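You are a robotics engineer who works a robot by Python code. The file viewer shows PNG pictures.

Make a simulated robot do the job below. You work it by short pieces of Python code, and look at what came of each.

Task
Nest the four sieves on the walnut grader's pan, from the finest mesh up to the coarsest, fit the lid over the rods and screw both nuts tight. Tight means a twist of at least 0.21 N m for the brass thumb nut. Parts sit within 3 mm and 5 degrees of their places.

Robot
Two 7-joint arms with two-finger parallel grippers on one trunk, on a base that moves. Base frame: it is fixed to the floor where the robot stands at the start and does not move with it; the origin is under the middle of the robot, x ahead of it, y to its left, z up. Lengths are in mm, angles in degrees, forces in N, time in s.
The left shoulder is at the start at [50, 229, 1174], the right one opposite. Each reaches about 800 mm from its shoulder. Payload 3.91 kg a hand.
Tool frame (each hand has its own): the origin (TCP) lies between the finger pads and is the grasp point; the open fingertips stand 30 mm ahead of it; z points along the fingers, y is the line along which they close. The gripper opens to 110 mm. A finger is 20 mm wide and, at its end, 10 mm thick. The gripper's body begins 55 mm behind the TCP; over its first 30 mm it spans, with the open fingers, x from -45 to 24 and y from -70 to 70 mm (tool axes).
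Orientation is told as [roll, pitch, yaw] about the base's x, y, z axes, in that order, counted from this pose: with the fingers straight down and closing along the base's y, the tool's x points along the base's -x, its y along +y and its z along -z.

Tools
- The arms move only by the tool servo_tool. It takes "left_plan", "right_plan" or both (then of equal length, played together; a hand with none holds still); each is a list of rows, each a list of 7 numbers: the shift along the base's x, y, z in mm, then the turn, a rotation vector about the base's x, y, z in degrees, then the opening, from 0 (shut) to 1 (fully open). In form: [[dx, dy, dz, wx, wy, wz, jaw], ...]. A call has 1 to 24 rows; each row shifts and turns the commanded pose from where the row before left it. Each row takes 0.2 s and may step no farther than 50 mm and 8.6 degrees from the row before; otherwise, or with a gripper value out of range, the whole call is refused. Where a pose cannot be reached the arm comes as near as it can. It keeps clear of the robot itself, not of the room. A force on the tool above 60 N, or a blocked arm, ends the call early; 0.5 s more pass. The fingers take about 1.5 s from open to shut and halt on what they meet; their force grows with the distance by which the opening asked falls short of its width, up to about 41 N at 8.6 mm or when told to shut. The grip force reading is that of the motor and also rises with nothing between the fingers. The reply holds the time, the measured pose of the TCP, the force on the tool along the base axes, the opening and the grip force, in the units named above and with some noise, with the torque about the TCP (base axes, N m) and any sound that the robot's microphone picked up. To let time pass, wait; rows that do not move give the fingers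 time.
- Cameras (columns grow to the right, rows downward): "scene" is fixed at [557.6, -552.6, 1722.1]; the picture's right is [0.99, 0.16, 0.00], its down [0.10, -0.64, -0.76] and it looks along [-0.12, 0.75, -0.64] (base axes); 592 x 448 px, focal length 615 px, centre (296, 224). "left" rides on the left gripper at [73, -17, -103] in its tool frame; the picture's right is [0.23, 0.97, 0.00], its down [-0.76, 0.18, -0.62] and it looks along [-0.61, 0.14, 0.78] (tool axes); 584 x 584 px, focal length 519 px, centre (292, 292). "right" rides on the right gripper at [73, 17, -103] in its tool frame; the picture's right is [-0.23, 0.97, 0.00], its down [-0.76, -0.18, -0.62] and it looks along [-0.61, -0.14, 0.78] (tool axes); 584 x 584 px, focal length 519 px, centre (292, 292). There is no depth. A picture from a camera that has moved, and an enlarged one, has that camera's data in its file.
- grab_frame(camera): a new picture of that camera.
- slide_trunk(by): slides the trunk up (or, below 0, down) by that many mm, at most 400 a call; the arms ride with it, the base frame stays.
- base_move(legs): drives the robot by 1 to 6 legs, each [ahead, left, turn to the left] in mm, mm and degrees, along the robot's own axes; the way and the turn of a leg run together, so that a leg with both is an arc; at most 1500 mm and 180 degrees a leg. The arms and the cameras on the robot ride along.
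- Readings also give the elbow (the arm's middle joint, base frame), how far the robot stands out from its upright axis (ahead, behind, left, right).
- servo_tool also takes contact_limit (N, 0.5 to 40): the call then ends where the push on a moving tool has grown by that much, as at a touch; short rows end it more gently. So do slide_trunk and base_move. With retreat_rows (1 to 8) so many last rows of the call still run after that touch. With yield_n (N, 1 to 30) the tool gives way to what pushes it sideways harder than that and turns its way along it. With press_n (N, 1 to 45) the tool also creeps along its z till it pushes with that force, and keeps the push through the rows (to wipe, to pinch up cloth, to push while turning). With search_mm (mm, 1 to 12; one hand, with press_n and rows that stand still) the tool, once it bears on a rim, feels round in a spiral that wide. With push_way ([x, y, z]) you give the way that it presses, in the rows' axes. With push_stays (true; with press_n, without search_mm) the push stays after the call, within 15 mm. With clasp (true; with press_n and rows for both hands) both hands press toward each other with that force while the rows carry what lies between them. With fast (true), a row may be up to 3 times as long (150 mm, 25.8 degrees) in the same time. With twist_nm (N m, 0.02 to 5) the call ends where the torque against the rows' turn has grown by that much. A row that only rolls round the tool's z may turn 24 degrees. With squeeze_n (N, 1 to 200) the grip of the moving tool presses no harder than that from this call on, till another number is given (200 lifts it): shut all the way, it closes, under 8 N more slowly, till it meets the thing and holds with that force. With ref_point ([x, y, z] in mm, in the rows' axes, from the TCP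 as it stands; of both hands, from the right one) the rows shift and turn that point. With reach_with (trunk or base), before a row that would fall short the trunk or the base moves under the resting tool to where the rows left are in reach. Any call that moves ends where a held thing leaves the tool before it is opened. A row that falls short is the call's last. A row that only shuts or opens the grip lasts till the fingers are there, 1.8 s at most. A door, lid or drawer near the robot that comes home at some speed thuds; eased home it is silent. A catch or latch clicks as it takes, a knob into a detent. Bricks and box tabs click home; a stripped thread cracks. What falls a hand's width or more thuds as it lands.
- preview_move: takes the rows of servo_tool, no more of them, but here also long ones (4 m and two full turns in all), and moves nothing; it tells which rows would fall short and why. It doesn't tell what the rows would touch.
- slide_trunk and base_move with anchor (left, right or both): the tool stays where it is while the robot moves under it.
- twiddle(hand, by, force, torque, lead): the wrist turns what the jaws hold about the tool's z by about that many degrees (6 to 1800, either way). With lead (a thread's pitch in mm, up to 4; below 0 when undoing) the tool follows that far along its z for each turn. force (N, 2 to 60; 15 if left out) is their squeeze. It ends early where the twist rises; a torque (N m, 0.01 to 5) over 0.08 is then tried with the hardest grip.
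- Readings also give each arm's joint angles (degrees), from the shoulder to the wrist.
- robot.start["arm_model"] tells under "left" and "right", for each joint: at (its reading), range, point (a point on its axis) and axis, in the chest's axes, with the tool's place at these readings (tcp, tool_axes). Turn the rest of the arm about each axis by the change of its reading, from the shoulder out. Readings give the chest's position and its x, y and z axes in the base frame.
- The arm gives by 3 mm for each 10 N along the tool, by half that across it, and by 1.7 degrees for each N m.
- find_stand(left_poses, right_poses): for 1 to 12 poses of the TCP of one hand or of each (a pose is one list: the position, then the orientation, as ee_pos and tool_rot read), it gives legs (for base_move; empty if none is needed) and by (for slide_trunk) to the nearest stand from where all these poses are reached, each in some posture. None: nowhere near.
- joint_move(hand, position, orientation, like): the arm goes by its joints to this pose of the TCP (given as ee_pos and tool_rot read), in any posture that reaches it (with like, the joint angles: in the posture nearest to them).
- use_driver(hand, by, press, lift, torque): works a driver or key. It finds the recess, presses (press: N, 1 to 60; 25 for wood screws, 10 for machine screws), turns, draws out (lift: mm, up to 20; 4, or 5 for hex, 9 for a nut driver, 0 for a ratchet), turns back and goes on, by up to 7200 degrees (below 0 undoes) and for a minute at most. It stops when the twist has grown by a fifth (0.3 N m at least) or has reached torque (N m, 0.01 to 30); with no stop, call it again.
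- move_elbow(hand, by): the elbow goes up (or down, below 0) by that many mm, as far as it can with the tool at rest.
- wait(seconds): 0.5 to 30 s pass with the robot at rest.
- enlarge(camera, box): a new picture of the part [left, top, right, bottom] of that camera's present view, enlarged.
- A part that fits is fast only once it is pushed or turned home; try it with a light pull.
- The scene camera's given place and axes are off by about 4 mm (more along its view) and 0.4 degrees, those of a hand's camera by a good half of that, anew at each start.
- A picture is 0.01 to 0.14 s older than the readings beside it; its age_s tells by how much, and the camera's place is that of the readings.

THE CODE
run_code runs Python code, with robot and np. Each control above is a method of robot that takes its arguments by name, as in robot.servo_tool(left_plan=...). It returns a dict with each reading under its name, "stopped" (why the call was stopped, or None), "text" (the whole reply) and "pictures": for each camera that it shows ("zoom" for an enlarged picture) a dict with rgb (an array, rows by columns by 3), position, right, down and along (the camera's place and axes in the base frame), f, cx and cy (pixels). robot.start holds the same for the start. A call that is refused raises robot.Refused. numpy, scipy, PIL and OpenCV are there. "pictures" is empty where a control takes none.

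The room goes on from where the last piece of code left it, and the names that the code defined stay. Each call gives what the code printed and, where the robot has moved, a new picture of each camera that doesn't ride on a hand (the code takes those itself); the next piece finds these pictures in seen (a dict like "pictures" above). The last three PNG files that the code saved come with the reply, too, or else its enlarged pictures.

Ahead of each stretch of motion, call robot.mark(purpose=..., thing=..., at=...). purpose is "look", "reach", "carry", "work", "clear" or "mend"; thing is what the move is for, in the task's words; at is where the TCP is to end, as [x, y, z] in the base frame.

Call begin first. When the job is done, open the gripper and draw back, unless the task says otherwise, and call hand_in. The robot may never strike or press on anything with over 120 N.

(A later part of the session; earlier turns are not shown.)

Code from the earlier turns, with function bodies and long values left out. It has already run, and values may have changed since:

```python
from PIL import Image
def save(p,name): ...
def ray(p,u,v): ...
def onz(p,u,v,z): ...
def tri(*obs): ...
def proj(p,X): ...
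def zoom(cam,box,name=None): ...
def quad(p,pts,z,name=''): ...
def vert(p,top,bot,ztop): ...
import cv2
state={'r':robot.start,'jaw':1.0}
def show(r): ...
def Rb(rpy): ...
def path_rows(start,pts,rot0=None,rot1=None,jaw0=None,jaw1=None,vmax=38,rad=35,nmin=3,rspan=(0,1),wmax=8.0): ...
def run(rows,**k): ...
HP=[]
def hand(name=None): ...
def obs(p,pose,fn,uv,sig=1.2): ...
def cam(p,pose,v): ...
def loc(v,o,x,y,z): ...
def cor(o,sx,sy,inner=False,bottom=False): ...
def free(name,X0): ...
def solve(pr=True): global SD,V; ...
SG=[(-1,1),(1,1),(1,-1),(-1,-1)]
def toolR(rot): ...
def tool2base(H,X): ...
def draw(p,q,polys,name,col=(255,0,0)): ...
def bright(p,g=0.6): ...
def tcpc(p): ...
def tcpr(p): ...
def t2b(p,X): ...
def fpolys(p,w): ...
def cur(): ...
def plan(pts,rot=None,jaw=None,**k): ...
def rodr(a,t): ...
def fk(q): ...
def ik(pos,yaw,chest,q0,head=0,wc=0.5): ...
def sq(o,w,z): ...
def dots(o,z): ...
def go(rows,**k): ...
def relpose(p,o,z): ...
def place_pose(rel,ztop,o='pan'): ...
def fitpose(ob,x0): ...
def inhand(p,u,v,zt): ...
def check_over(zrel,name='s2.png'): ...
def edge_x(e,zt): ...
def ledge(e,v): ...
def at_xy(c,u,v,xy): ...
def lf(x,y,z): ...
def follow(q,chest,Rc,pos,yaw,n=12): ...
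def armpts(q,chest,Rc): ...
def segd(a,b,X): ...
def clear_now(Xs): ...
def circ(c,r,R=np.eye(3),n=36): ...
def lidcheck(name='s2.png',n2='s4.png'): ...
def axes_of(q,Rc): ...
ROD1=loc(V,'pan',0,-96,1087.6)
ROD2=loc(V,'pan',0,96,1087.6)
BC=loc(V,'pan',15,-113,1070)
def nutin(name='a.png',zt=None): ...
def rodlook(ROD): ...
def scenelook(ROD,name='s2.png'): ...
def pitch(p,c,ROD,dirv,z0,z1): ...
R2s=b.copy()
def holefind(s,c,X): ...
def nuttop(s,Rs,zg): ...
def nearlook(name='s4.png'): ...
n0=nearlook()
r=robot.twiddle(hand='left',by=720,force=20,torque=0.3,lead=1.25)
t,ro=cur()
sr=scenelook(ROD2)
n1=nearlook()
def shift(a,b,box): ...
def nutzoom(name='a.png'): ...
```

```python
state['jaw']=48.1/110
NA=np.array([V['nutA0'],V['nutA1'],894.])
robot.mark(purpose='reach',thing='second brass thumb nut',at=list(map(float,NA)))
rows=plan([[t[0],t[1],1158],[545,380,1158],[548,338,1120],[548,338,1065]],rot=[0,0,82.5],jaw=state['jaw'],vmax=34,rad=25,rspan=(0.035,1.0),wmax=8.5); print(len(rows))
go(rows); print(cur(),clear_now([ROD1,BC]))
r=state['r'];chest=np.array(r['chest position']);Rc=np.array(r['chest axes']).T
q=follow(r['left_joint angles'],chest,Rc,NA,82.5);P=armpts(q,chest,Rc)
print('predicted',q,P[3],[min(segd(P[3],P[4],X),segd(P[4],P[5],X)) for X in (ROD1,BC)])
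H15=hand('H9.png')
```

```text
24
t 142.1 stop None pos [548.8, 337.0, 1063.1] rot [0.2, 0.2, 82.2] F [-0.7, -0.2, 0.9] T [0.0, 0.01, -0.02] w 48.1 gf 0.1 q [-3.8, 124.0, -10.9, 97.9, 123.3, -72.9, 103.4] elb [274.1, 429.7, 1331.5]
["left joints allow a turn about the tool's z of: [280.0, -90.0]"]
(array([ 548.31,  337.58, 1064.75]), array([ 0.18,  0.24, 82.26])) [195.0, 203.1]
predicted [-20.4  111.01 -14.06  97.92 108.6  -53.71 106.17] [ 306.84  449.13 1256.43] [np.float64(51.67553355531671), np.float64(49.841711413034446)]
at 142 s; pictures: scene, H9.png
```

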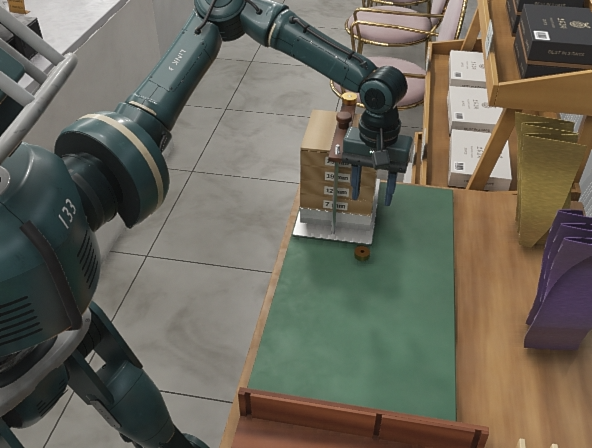

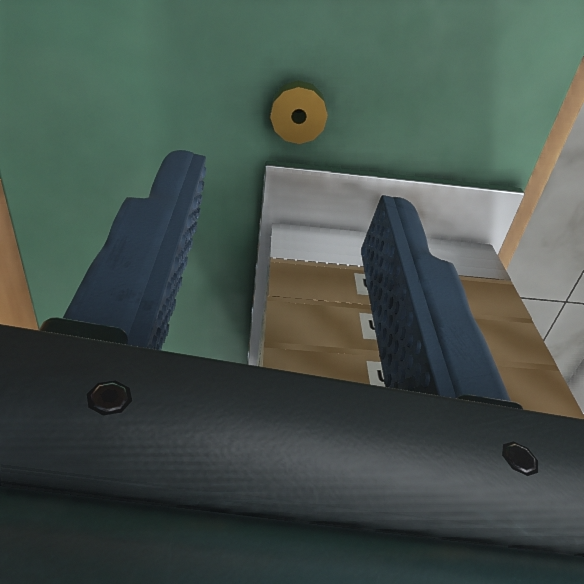

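```python
print(onz(cam(H15,'x',V),299,116.5,877.8),NA)
r=robot.move_elbow(hand='left',by=35); state['r']=r; show(r)
chest=np.array(r['chest position']);Rc=np.array(r['chest axes']).T
q=follow(r['left_joint angles'],chest,Rc,NA,82.5);P=armpts(q,chest,Rc)
print('predicted',q,P[3],[min(segd(P[3],P[4],X),segd(P[4],P[5],X)) for X in (ROD1,BC)])
go(plan([[546,342,958],NA+[0,0,38],NA+[0,0,26]],rot=[0,0,82.5],vmax=28,rad=20)); t,ro=cur(); print(t,ro,clear_now([ROD1,BC]))
r=state['r'];q=follow(r['left_joint angles'],chest,Rc,NA,82.5);P=armpts(q,chest,Rc)
print('predicted',q,P[3],[min(segd(P[3],P[4],X),segd(P[4],P[5],X)) for X in (ROD1,BC)])
XA=nutin(zt=t[2]-877.8)
s=zoom('scene',[270,90,450,280],'s2.png')
```

```text
[540.18 366.83 877.8 ] [539.36 367.82 894.  ]
t 142.8 stop None pos [549.3, 337.1, 1064.6] rot [0.2, 0.1, 82.1] F [-1.0, 0.7, 0.3] T [-0.01, -0.02, 0.02] w 48.1 gf 0.1 q [-6.7, 131.6, -15.6, 97.9, 131.9, -66.6, 98.0] elb [277.6, 400.8, 1361.5]
predicted [-25.98 119.51 -17.01  97.87 119.48 -45.38 101.24] [ 325.01  422.27 1287.68] [np.float64(61.76364030012443), np.float64(55.70349861901923)]
t 144.8 stop None pos [541.4, 366.1, 919.1] rot [0.1, 0.3, 82.5] F [0.2, 0.2, 0.0] T [0.02, -0.02, -0.01] w 48.1 gf 0.1 q [-20.8, 121.0, -19.1, 98.6, 121.5, -48.6, 100.0] elb [316.4, 422.3, 1302.5]
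["left joints allow a turn about the tool's z of: [280.0, -100.0]"]
[538.75 367.95 919.48] [ 0.12  0.28 82.53] [76.4, 72.6]
predicted [-25.95 119.45 -16.99  97.87 119.39 -45.44 101.29] [ 324.88  422.48 1287.49] [np.float64(61.696946318014255), np.float64(55.66681524647582)]
hole px [290.31 189.71] [ 253  156   76   68 4031] in tool [ 0.43 -0.45 41.68]
at 145 s; pictures: scene, a.png, s2.png
```

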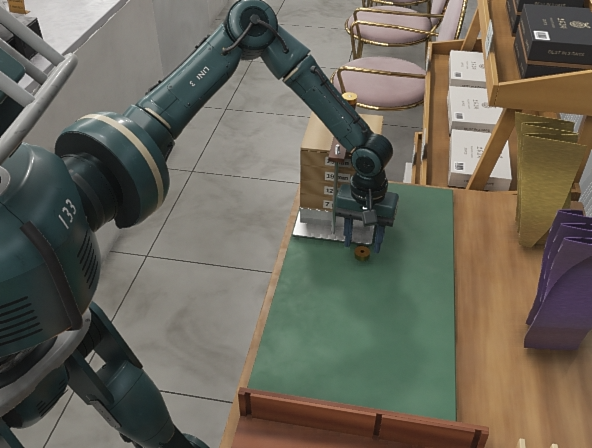

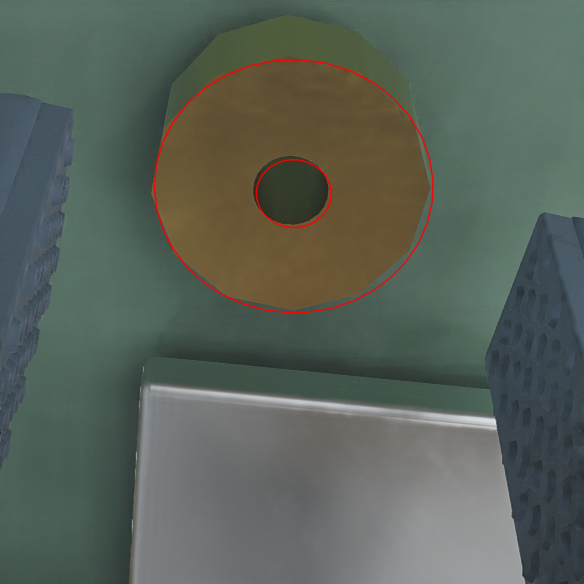

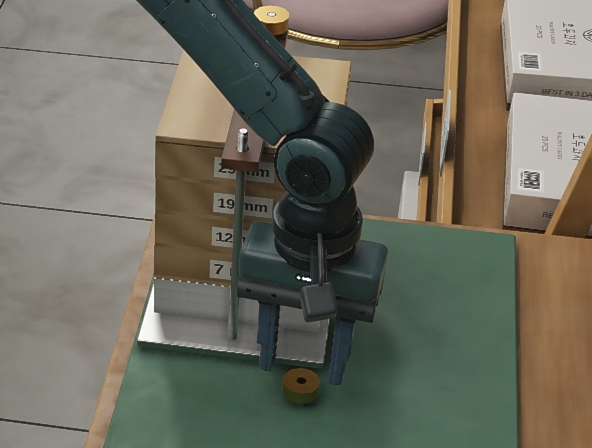

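```python
run(path_rows([0,0,0],[[0.3,-0.5,-25.5]],jaw0=state['jaw'],vmax=12)); t,ro=cur(); print(t,ro,clear_now([ROD1,BC]))
XA=nutin(zt=t[2]-877.8)
d=toolR(ro)@np.array([XA[0],XA[1],0]); d[2]=0; print(d)
pre=[[float(d[0]),float(d[1]),0,0,0,0,state['jaw']]] if np.linalg.norm(d)>0.8 else []
run(pre+[[0,0,0,0,0,0,0]]); t,ro=cur(); print(t,ro)
ZT=t[2]-877.8; XA=nutin(zt=ZT)
```

```text
t 145.8 stop None pos [542.1, 366.3, 894.0] rot [0.0, 0.3, 82.6] F [-0.7, 0.6, 1.2] T [-0.01, -0.04, 0.0] w 48.1 gf 0.0 q [-26.3, 119.0, -16.1, 97.4, 119.3, -46.1, 101.3] elb [324.5, 422.6, 1284.0]
["left joints allow a turn about the tool's z of: [280.0, -100.0]"]
[540.45 366.51 894.21] [ 0.08  0.25 82.53] [62.2, 56.7]
hole px [305.48 310.5 ] [ 263  274   86   74 4979] in tool [ 0.34  1.11 16.41]
[-1.14 -0.19  0.  ]
t 146.7 stop None pos [540.5, 367.2, 893.3] rot [0.0, 0.3, 82.6] F [0.0, 0.1, 0.7] T [0.02, -0.02, 0.01] w 28.9 gf 41.2 q [-26.2, 119.8, -17.1, 97.9, 120.2, -45.2, 100.9] elb [323.4, 418.9, 1288.5]
["left joints allow a turn about the tool's z of: [280.0, -100.0]"]
[539.88 366.62 894.73] [ 0.18  0.26 82.44]
hole px [291.2  307.12] [ 248  270   87   75 5055] in tool [ 0.15 -0.05 16.93]
at 147 s; pictures: scene, a.png
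```

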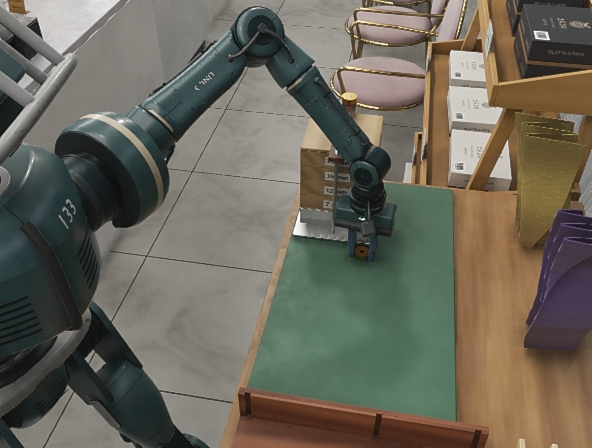

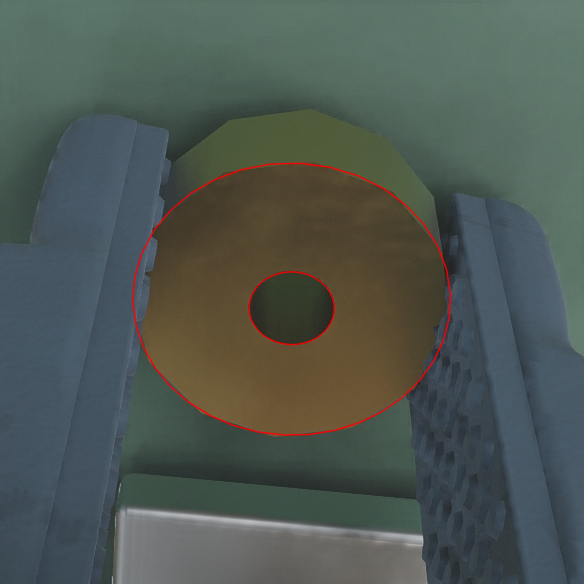

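```python
robot.mark(purpose='carry',thing='second brass thumb nut',at=[float(ROD1[0]),float(ROD1[1]),1108])
rows=plan([[t[0]+1,t[1]-3,922],[547,338,962],[545,340,1120],[505,385,1166],[ROD1[0],ROD1[1],1164]],rot=[0,0,89],vmax=34,rad=30,rspan=(0.5,1)); print(len(rows))
go(rows); t,ro=cur(); print(t,ro)
XA=nutin('s4.png',zt=ZT)
hr,sr=rodlook(ROD1)
```

```text
13
t 149.6 stop None pos [473.6, 424.3, 1162.6] rot [-0.1, 0.1, 89.0] F [0.1, 0.4, -0.6] T [-0.02, 0.03, -0.01] w 28.9 gf 41.2 q [23.8, 133.0, -30.1, 96.3, 128.6, -86.7, 94.6] elb [171.2, 438.6, 1355.3]
["left joints allow a turn about the tool's z of: [280.0, -90.0]"]
[ 474.82  424.29 1162.79] [-0.25  0.19 88.93]
hole px [291.12 307.44] [ 248  271   87   74 5009] in tool [ 0.11 -0.05 16.93]
[296.09 321.76]
[300.05 256.14]
at 150 s; pictures: scene, H9.png, a.png, s2.png
```

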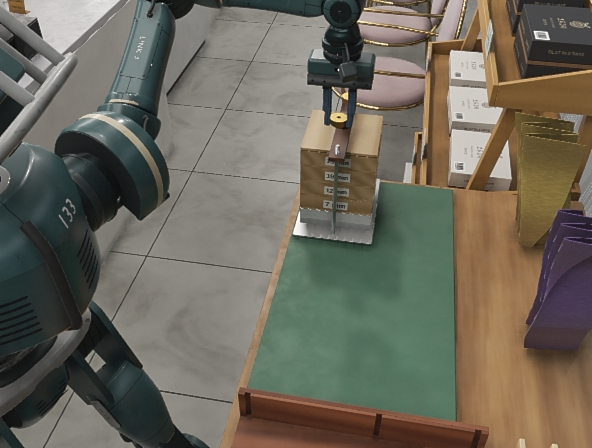

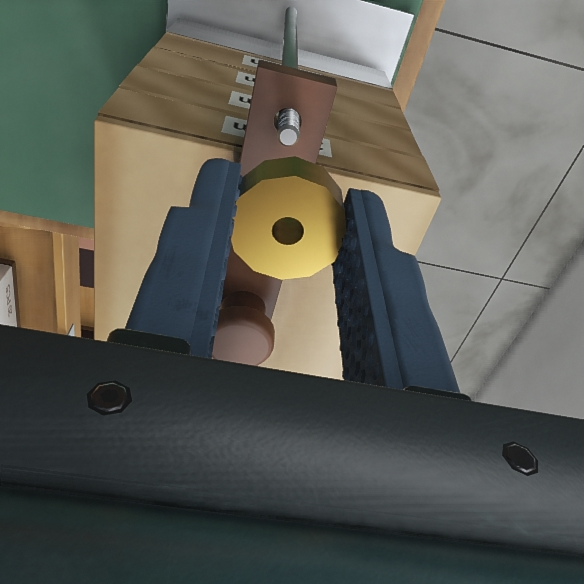

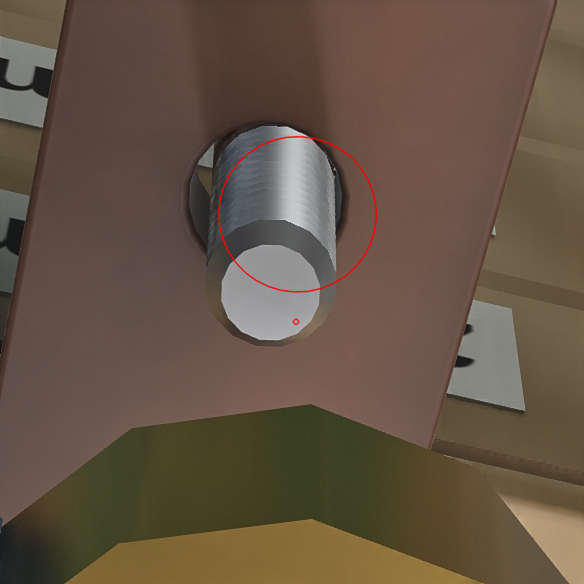

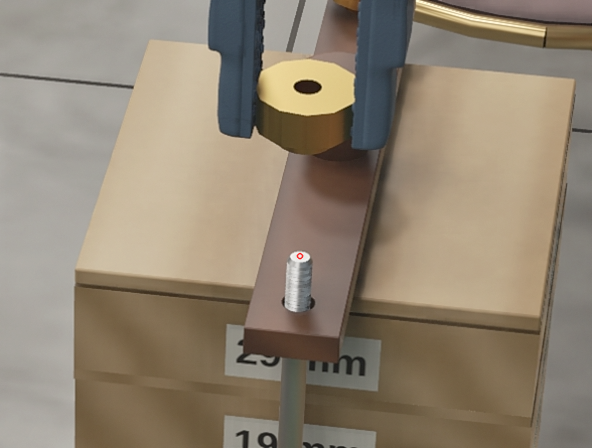

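```python
Xr=onz(cam(hr,'x',V),270.5,292,1087.6); o1=Xr-t2b(hr,XA); csr=cam(sr,'S',V)
R1s=onz(csr,300.8,256,1087.6); o2=R1s-onz(csr,307.5,87,t[2]-ZT); print(o1,o2)
o=(o1+o2)/2
run(path_rows([0,0,0],[[o[0],o[1],1126.5-t[2]]],jaw0=0,vmax=14)); t,ro=cur(); print(t,ro)
sr=scenelook(ROD1); csr=cam(sr,'S',V)
uv,st=holefind(sr,csr,[R1s[0],R1s[1],t[2]-ZT]); o=R1s-onz(csr,*uv,t[2]-ZT); print(uv,st,o)
```

```text
[  1.13  -2.57 -58.27] [  0.82  -2.5  -58.26]
t 150.8 stop None pos [474.2, 420.5, 1126.6] rot [-0.1, 0.0, 89.0] F [0.0, 0.5, -0.4] T [0.0, 0.01, 0.01] w 28.9 gf 41.3 q [24.5, 131.0, -33.7, 100.5, 125.9, -81.6, 96.8] elb [177.4, 444.8, 1347.3]
["left joints allow a turn about the tool's z of: [280.0, -90.0]"]
[ 473.84  420.26 1127.43] [-0.05 -0.03 89.02]
[300.05 256.14]
[303.69 197.53] [290 190  27  15 325] [ -0.2    2.79 -22.9 ]
at 151 s; pictures: scene, s2.png
```

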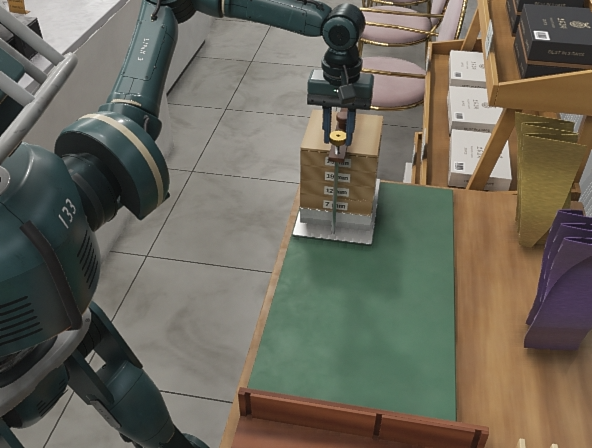

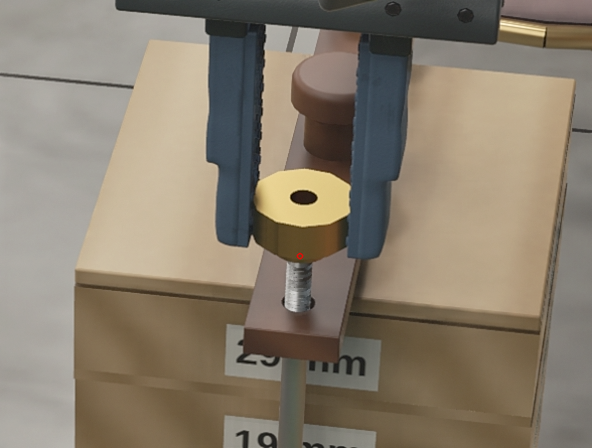

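```python
Hprev=HP[-1]; H16=hand('H9.png')
def ortho(p,z,xr,yr,res=0.15):
    xs=np.arange(*xr,res);ys=np.arange(*yr,res);X,Y=np.meshgrid(xs,ys);uv=proj(cam(p,'x',V),np.stack([X,Y,np.full_like(X,z)],-1))-0.5
    return cv2.remap(np.asarray(p['rgb']).astype('uint8'),uv[...,0].astype('float32'),uv[...,1].astype('float32'),cv2.INTER_CUBIC)
A=ortho(Hprev,1070.3,(450,500),(395,425));B=ortho(H16,1070.3,(450,500),(395,425))
Image.fromarray(np.vstack([A,B])).resize((668,800)).save('a.png')
def endy(I):
    g=I.astype(float)[:,100:230,0].mean(1); d=np.gradient(cv2.GaussianBlur(g[:,None],(0,0),2)[:,0]); return 395+0.15*(40+np.argmax(d[40:110]))
print(endy(A),endy(B)); oy=Xr[1]+endy(B)-endy(A)-t2b(H16,XA)[1]; print('offset y by hand',oy)
```

```text
405.8 406.1
offset y by hand 1.6935414669855504
at 151 s; pictures: H9.png, a.png
```

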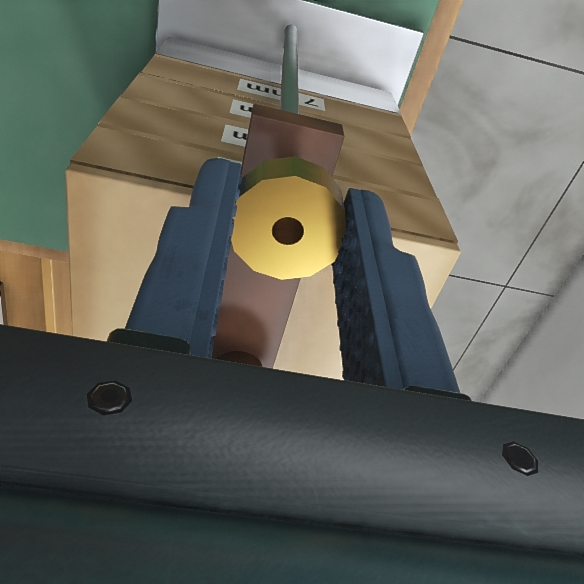

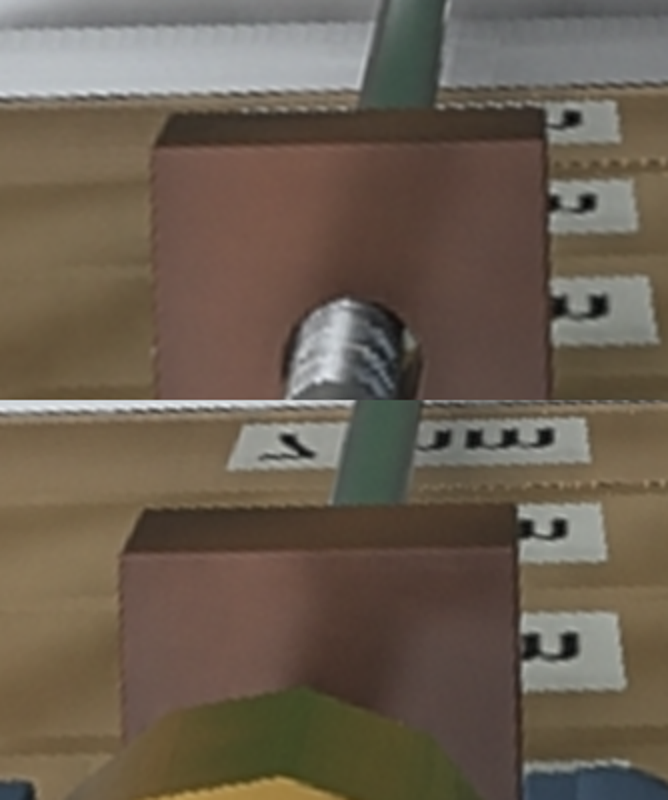

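```python
r=run([[-0.1,1.8,-1.5,0,0,0,0]]+[[0,0,-2,0,0,0,0]]*8+[[0,0,-1,0,0,0,0]]*5,contact_limit=4.5); t,ro=cur(); print(t,ro)
sr=scenelook(ROD1); nuttop(sr,R1s,t[2]-ZT)
hz=nutzoom()
```

```text
t 154.1 stop stopped in row 14 (left hand): the force on the tool changed by as much as was asked; the commanded pose now lies on the row's line, as far along as the tool got pos [476.0, 421.8, 1108.2] rot [-0.2, 0.2, 89.0] F [0.5, -2.9, 0.1] T [-0.1, -0.03, 0.02] w 28.9 gf 41.1 q [25.2, 129.8, -36.3, 101.9, 124.5, -79.1, 97.1] elb [178.3, 449.0, 1339.8]
["left joints allow a turn about the tool's z of: [280.0, -90.0]", "stopped in row 14 (left hand): the force on the tool changed by as much as was asked; the commanded pose now lies on the row's line, as far along as the tool got"]
[ 474.01  421.13 1108.46] [-0.2   0.21 88.94]
[300.05 256.14]
nut top [ 473.88  423.   1090.84] [286 240  28  14 306]
at 154 s; pictures: scene, s2.png, a.png
```

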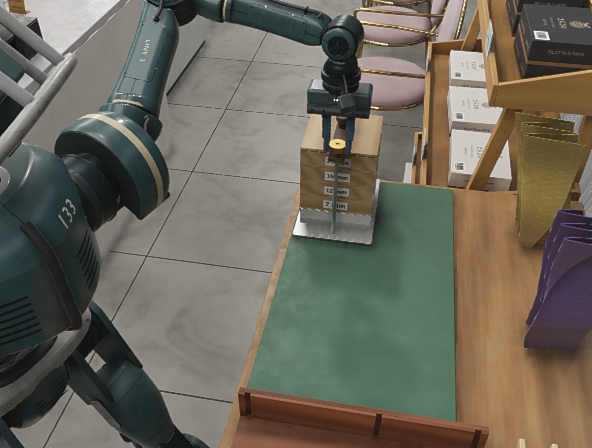

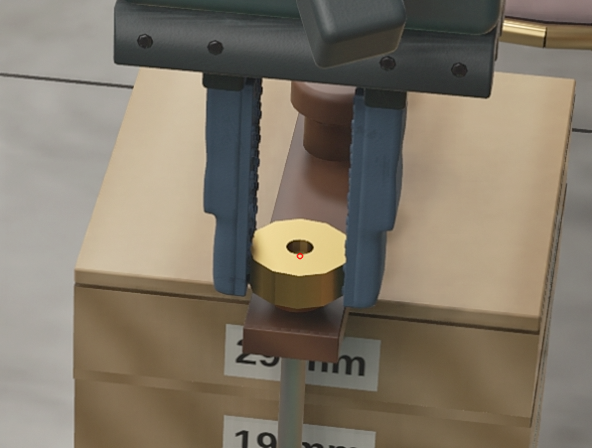

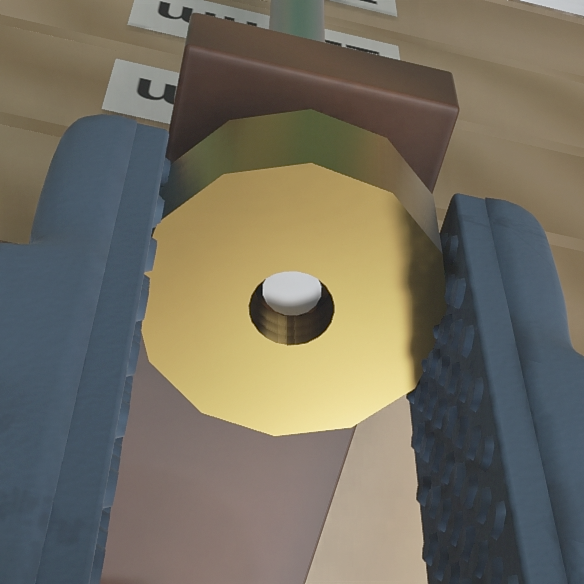

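```python
robot.mark(purpose='work',thing='second brass thumb nut',at=[474,421,1104])
r=robot.twiddle(hand='left',by=1440,force=20,torque=0.3,lead=1.25); state['r']=r; show(r); t,ro=cur(); print(t,ro)
sr=scenelook(ROD1); n2=scenelook(ROD2,'s4.png')
hz=nutzoom()
```

```text
t 199.4 stop the twist at the wrist rose to the torque asked for pos [474.8, 422.8, 1101.8] rot [0.4, -0.7, -76.0] F [0.4, 0.5, 0.3] T [0.03, -0.01, 0.0] w 45.1 gf 0.2 q [50.2, 113.5, -41.2, 102.4, 107.4, -97.0, -58.6] elb [184.1, 493.9, 1249.5]
['fingers rolled: 1122.0', 'strokes: 8', 'stopped: the twist at the wrist rose to the torque asked for']
[ 474.13  422.84 1102.98] [  0.29  -0.62 -76.  ]
[300.05 256.14]
[298.93 254.23]
at 199 s; pictures: scene, s2.png, s4.png, a.png
```

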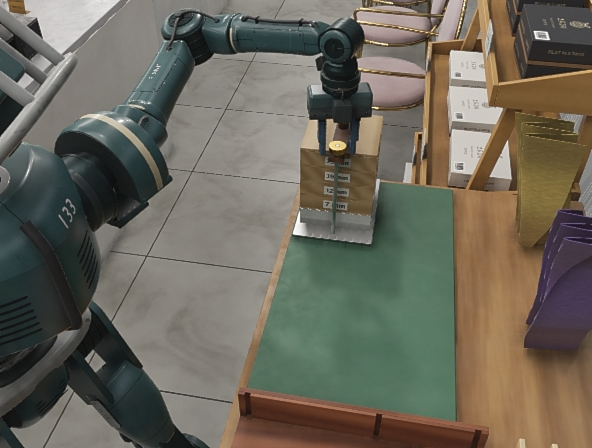

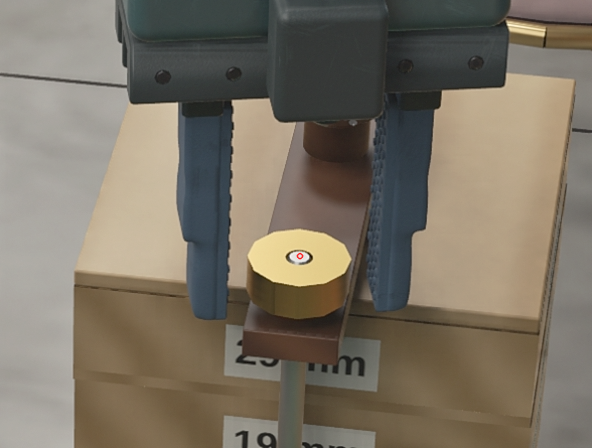

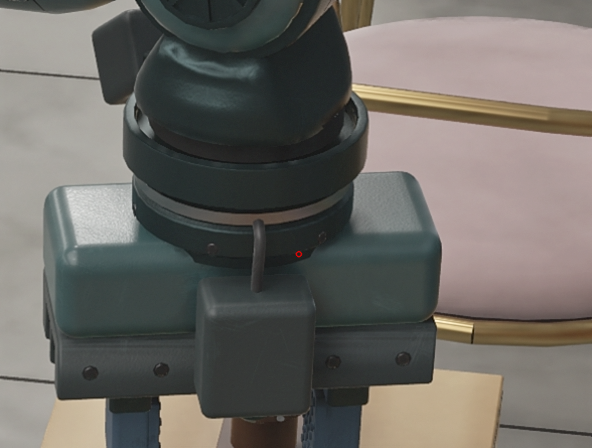

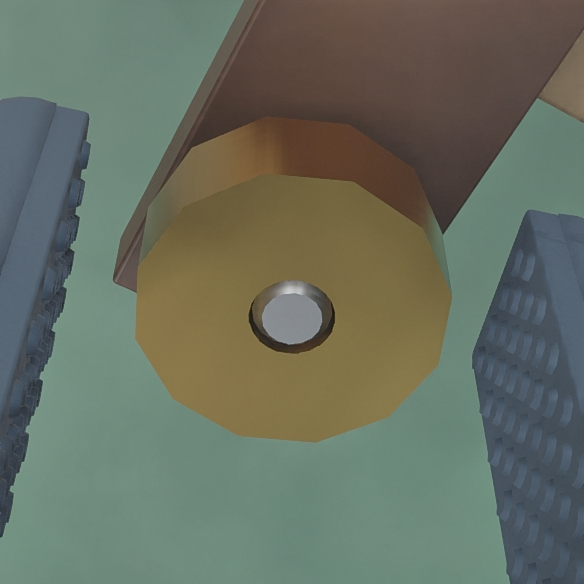

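```python
state['jaw']=45.1/110
robot.mark(purpose='reach',thing='first brass thumb nut',at=[477.9,613.9,1103.6])
rows=plan([[t[0],t[1],1150],[477.9,613.9,1150],[477.9,613.9,1104.2]],rot=[0,0,-31.1],jaw=0.45,vmax=26,rad=20,rspan=(0.12,0.85)); print(len(rows))
go(rows); t,ro=cur(); print(t,ro)
H=hand(); uv=proj(cam(H,'x',V),t2b(H,[0,0,20])); hz=zoom('left',[int(uv[0]-110),int(uv[1]-110),int(uv[0]+110),int(uv[1]+110)])
zt=t[2]-1087.6; draw(bright(hz,.7),cam(hz,'x',V),[circ(t2b(H,[0,0,zt]),16),circ(t2b(H,[0,0,zt]),4.3)],'a.png')
sr=scenelook(ROD2); n2=nearlook(); print('bar end shift px vs flat',shift(n0,n2,(60,180,180,240)),shift(n0,n1,(60,180,180,240)))
```

```text
13
t 202.4 stop None pos [477.9, 614.9, 1103.6] rot [0.2, 0.0, -31.3] F [-0.4, 0.9, -0.5] T [0.0, 0.0, -0.01] w 48.3 gf 0.1 q [38.8, 111.6, -42.0, 61.4, 105.2, -96.7, -52.4] elb [206.0, 486.5, 1254.2]
["left joints allow a turn about the tool's z of: [120.0, -240.0]"]
[ 478.74  614.4  1104.9 ] [  0.09  -0.06 -31.35]
[298.93 254.23]
bar end shift px vs flat [-2.7   0.09] [-0.58 -1.05]
at 202 s; pictures: scene, a.png, s2.png, s4.png
```

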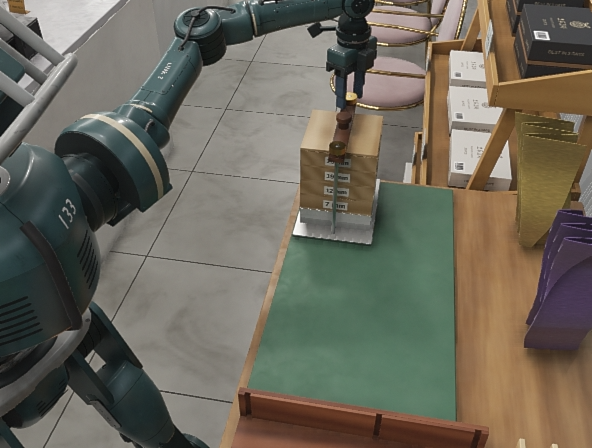

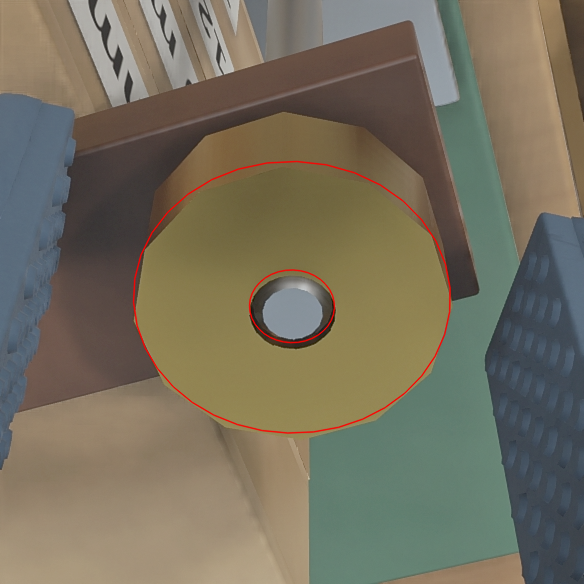

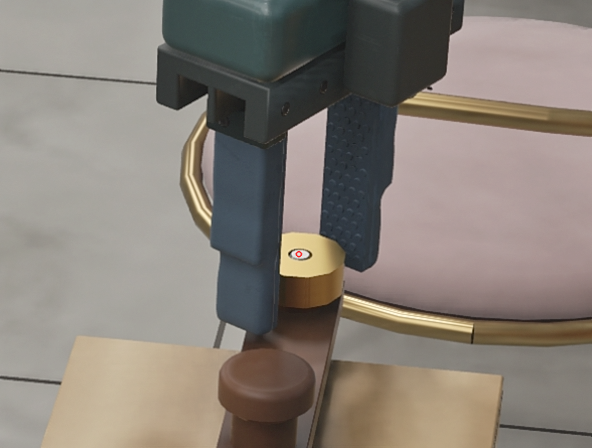

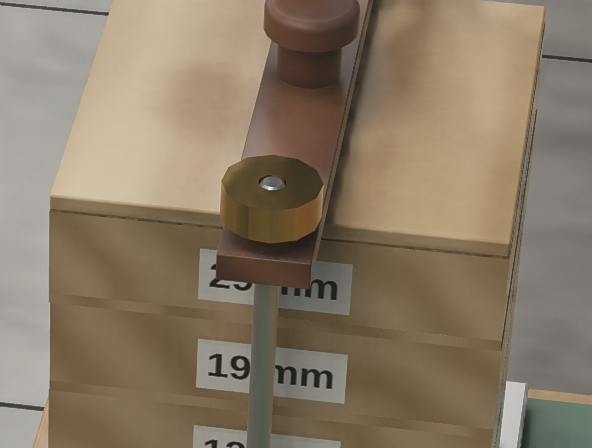

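```python
robot.mark(purpose='work',thing='first brass thumb nut',at=[478,614,1104])
sb4=sr
r=robot.twiddle(hand='left',by=100,force=20,torque=0.3,lead=1.25); state['r']=r; show(r); t,ro=cur(); print(t,ro)
sr=scenelook(ROD2); n3=nearlook(); hz2=nutzoom()
```

```text
t 210.7 stop the twist at the wrist rose to the torque asked for pos [477.6, 615.1, 1104.8] rot [0.1, -0.2, -56.9] F [1.2, 0.3, 0.4] T [0.0, -0.01, -0.03] w 46.9 gf 0.0 q [41.2, 110.5, -41.6, 61.1, 102.9, -98.4, -77.8] elb [208.2, 493.1, 1243.3]
['fingers rolled: 21.0', 'strokes: 2', 'stopped: the twist at the wrist rose to the torque asked for']
[ 476.59  614.1  1105.12] [  0.16  -0.06 -57.04]
[298.93 254.23]
at 211 s; pictures: scene, s2.png, s4.png, a.png
```

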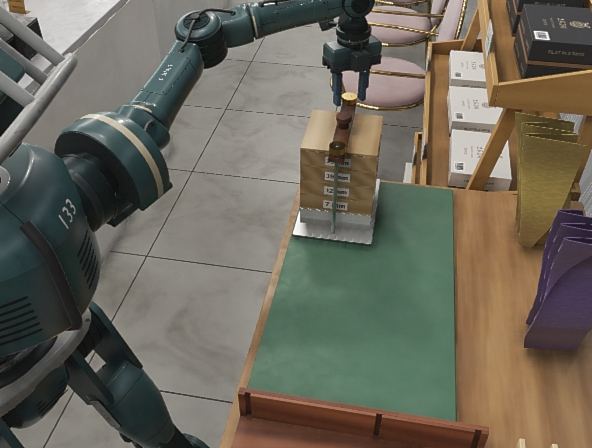

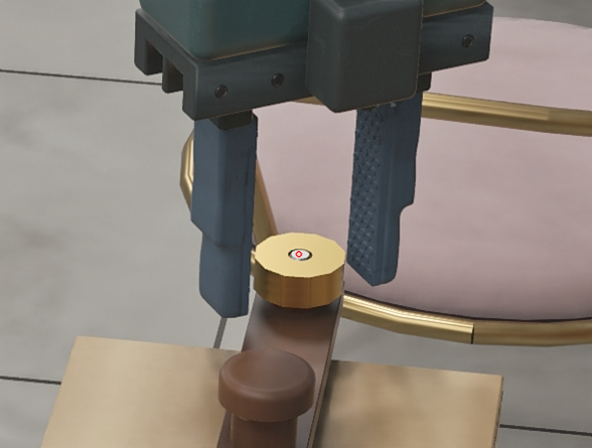

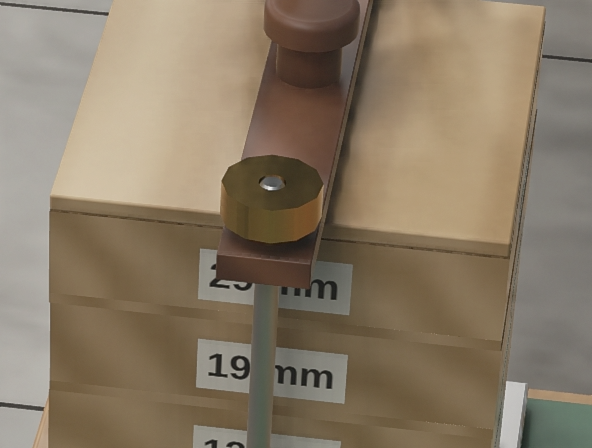

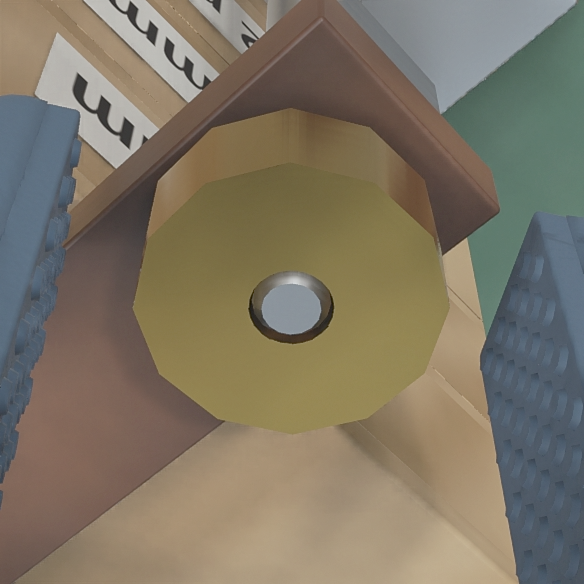

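```python
state['jaw']=46.9/110
robot.mark(purpose='clear',thing='walnut grader',at=[310,500,1190])
go(plan([[t[0],t[1],1190],[310,500,1190]],jaw=1.0,vmax=36,rad=30,rspan=(0.15,0.95)))
sf=zoom('scene',[255,85,445,255],'a.png')
s=zoom('scene',[292,125,392,235])
D=sum([[[loc(V,'pan',sx*75,-75,V['zp']+dz)] for sx in(1,-1)] for dz in (-V['hp'],0,36,72,108,144,150)],[])
draw(bright(s,0.75),cam(s,'S',V),D,'s2.png')
s=zoom('scene',[292,88,392,168]); draw(s,cam(s,'S',V),[[loc(V,'pan',sx*75,sy*75,V['zp']+150)] for sx,sy in SG]+[[ROD1],[ROD2]],'s4.png')
print('px per mm',s['f']/((ROD1-s['position'])@s['along']))
```

```text
t 213.2 stop None pos [311.3, 499.3, 1189.0] rot [0.4, -0.2, -56.9] F [-0.1, 0.4, 0.6] T [-0.01, 0.0, 0.01] w 109.7 gf 0.2 q [61.1, 144.7, -48.6, 104.7, 119.4, -104.5, -63.6] elb [23.5, 449.9, 1295.5]
["left joints allow a turn about the tool's z of: [110.0, -230.0]"]
px per mm 2.9826582972149933
at 213 s; pictures: scene, a.png, s2.png, s4.png
```

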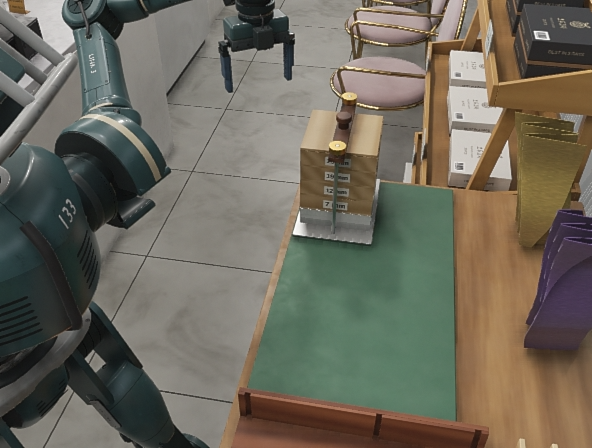

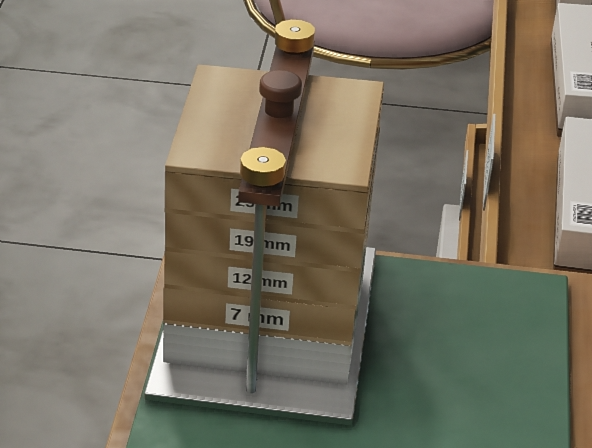

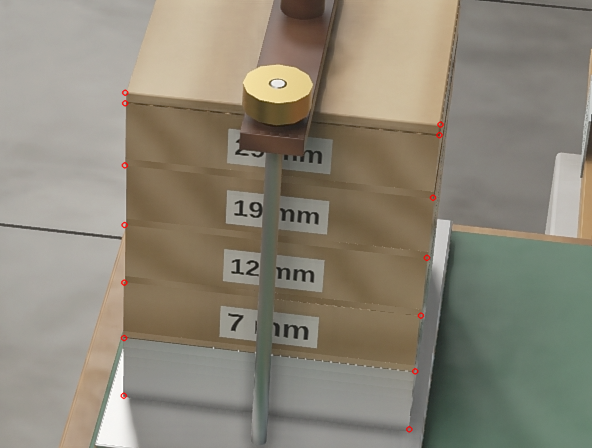

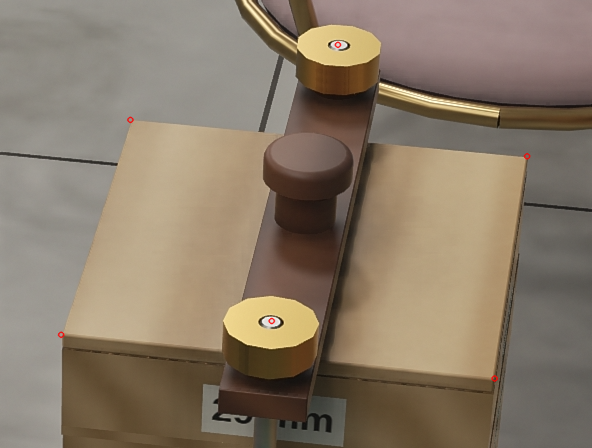

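Request:
hand_in()

```text
Handed in.
```

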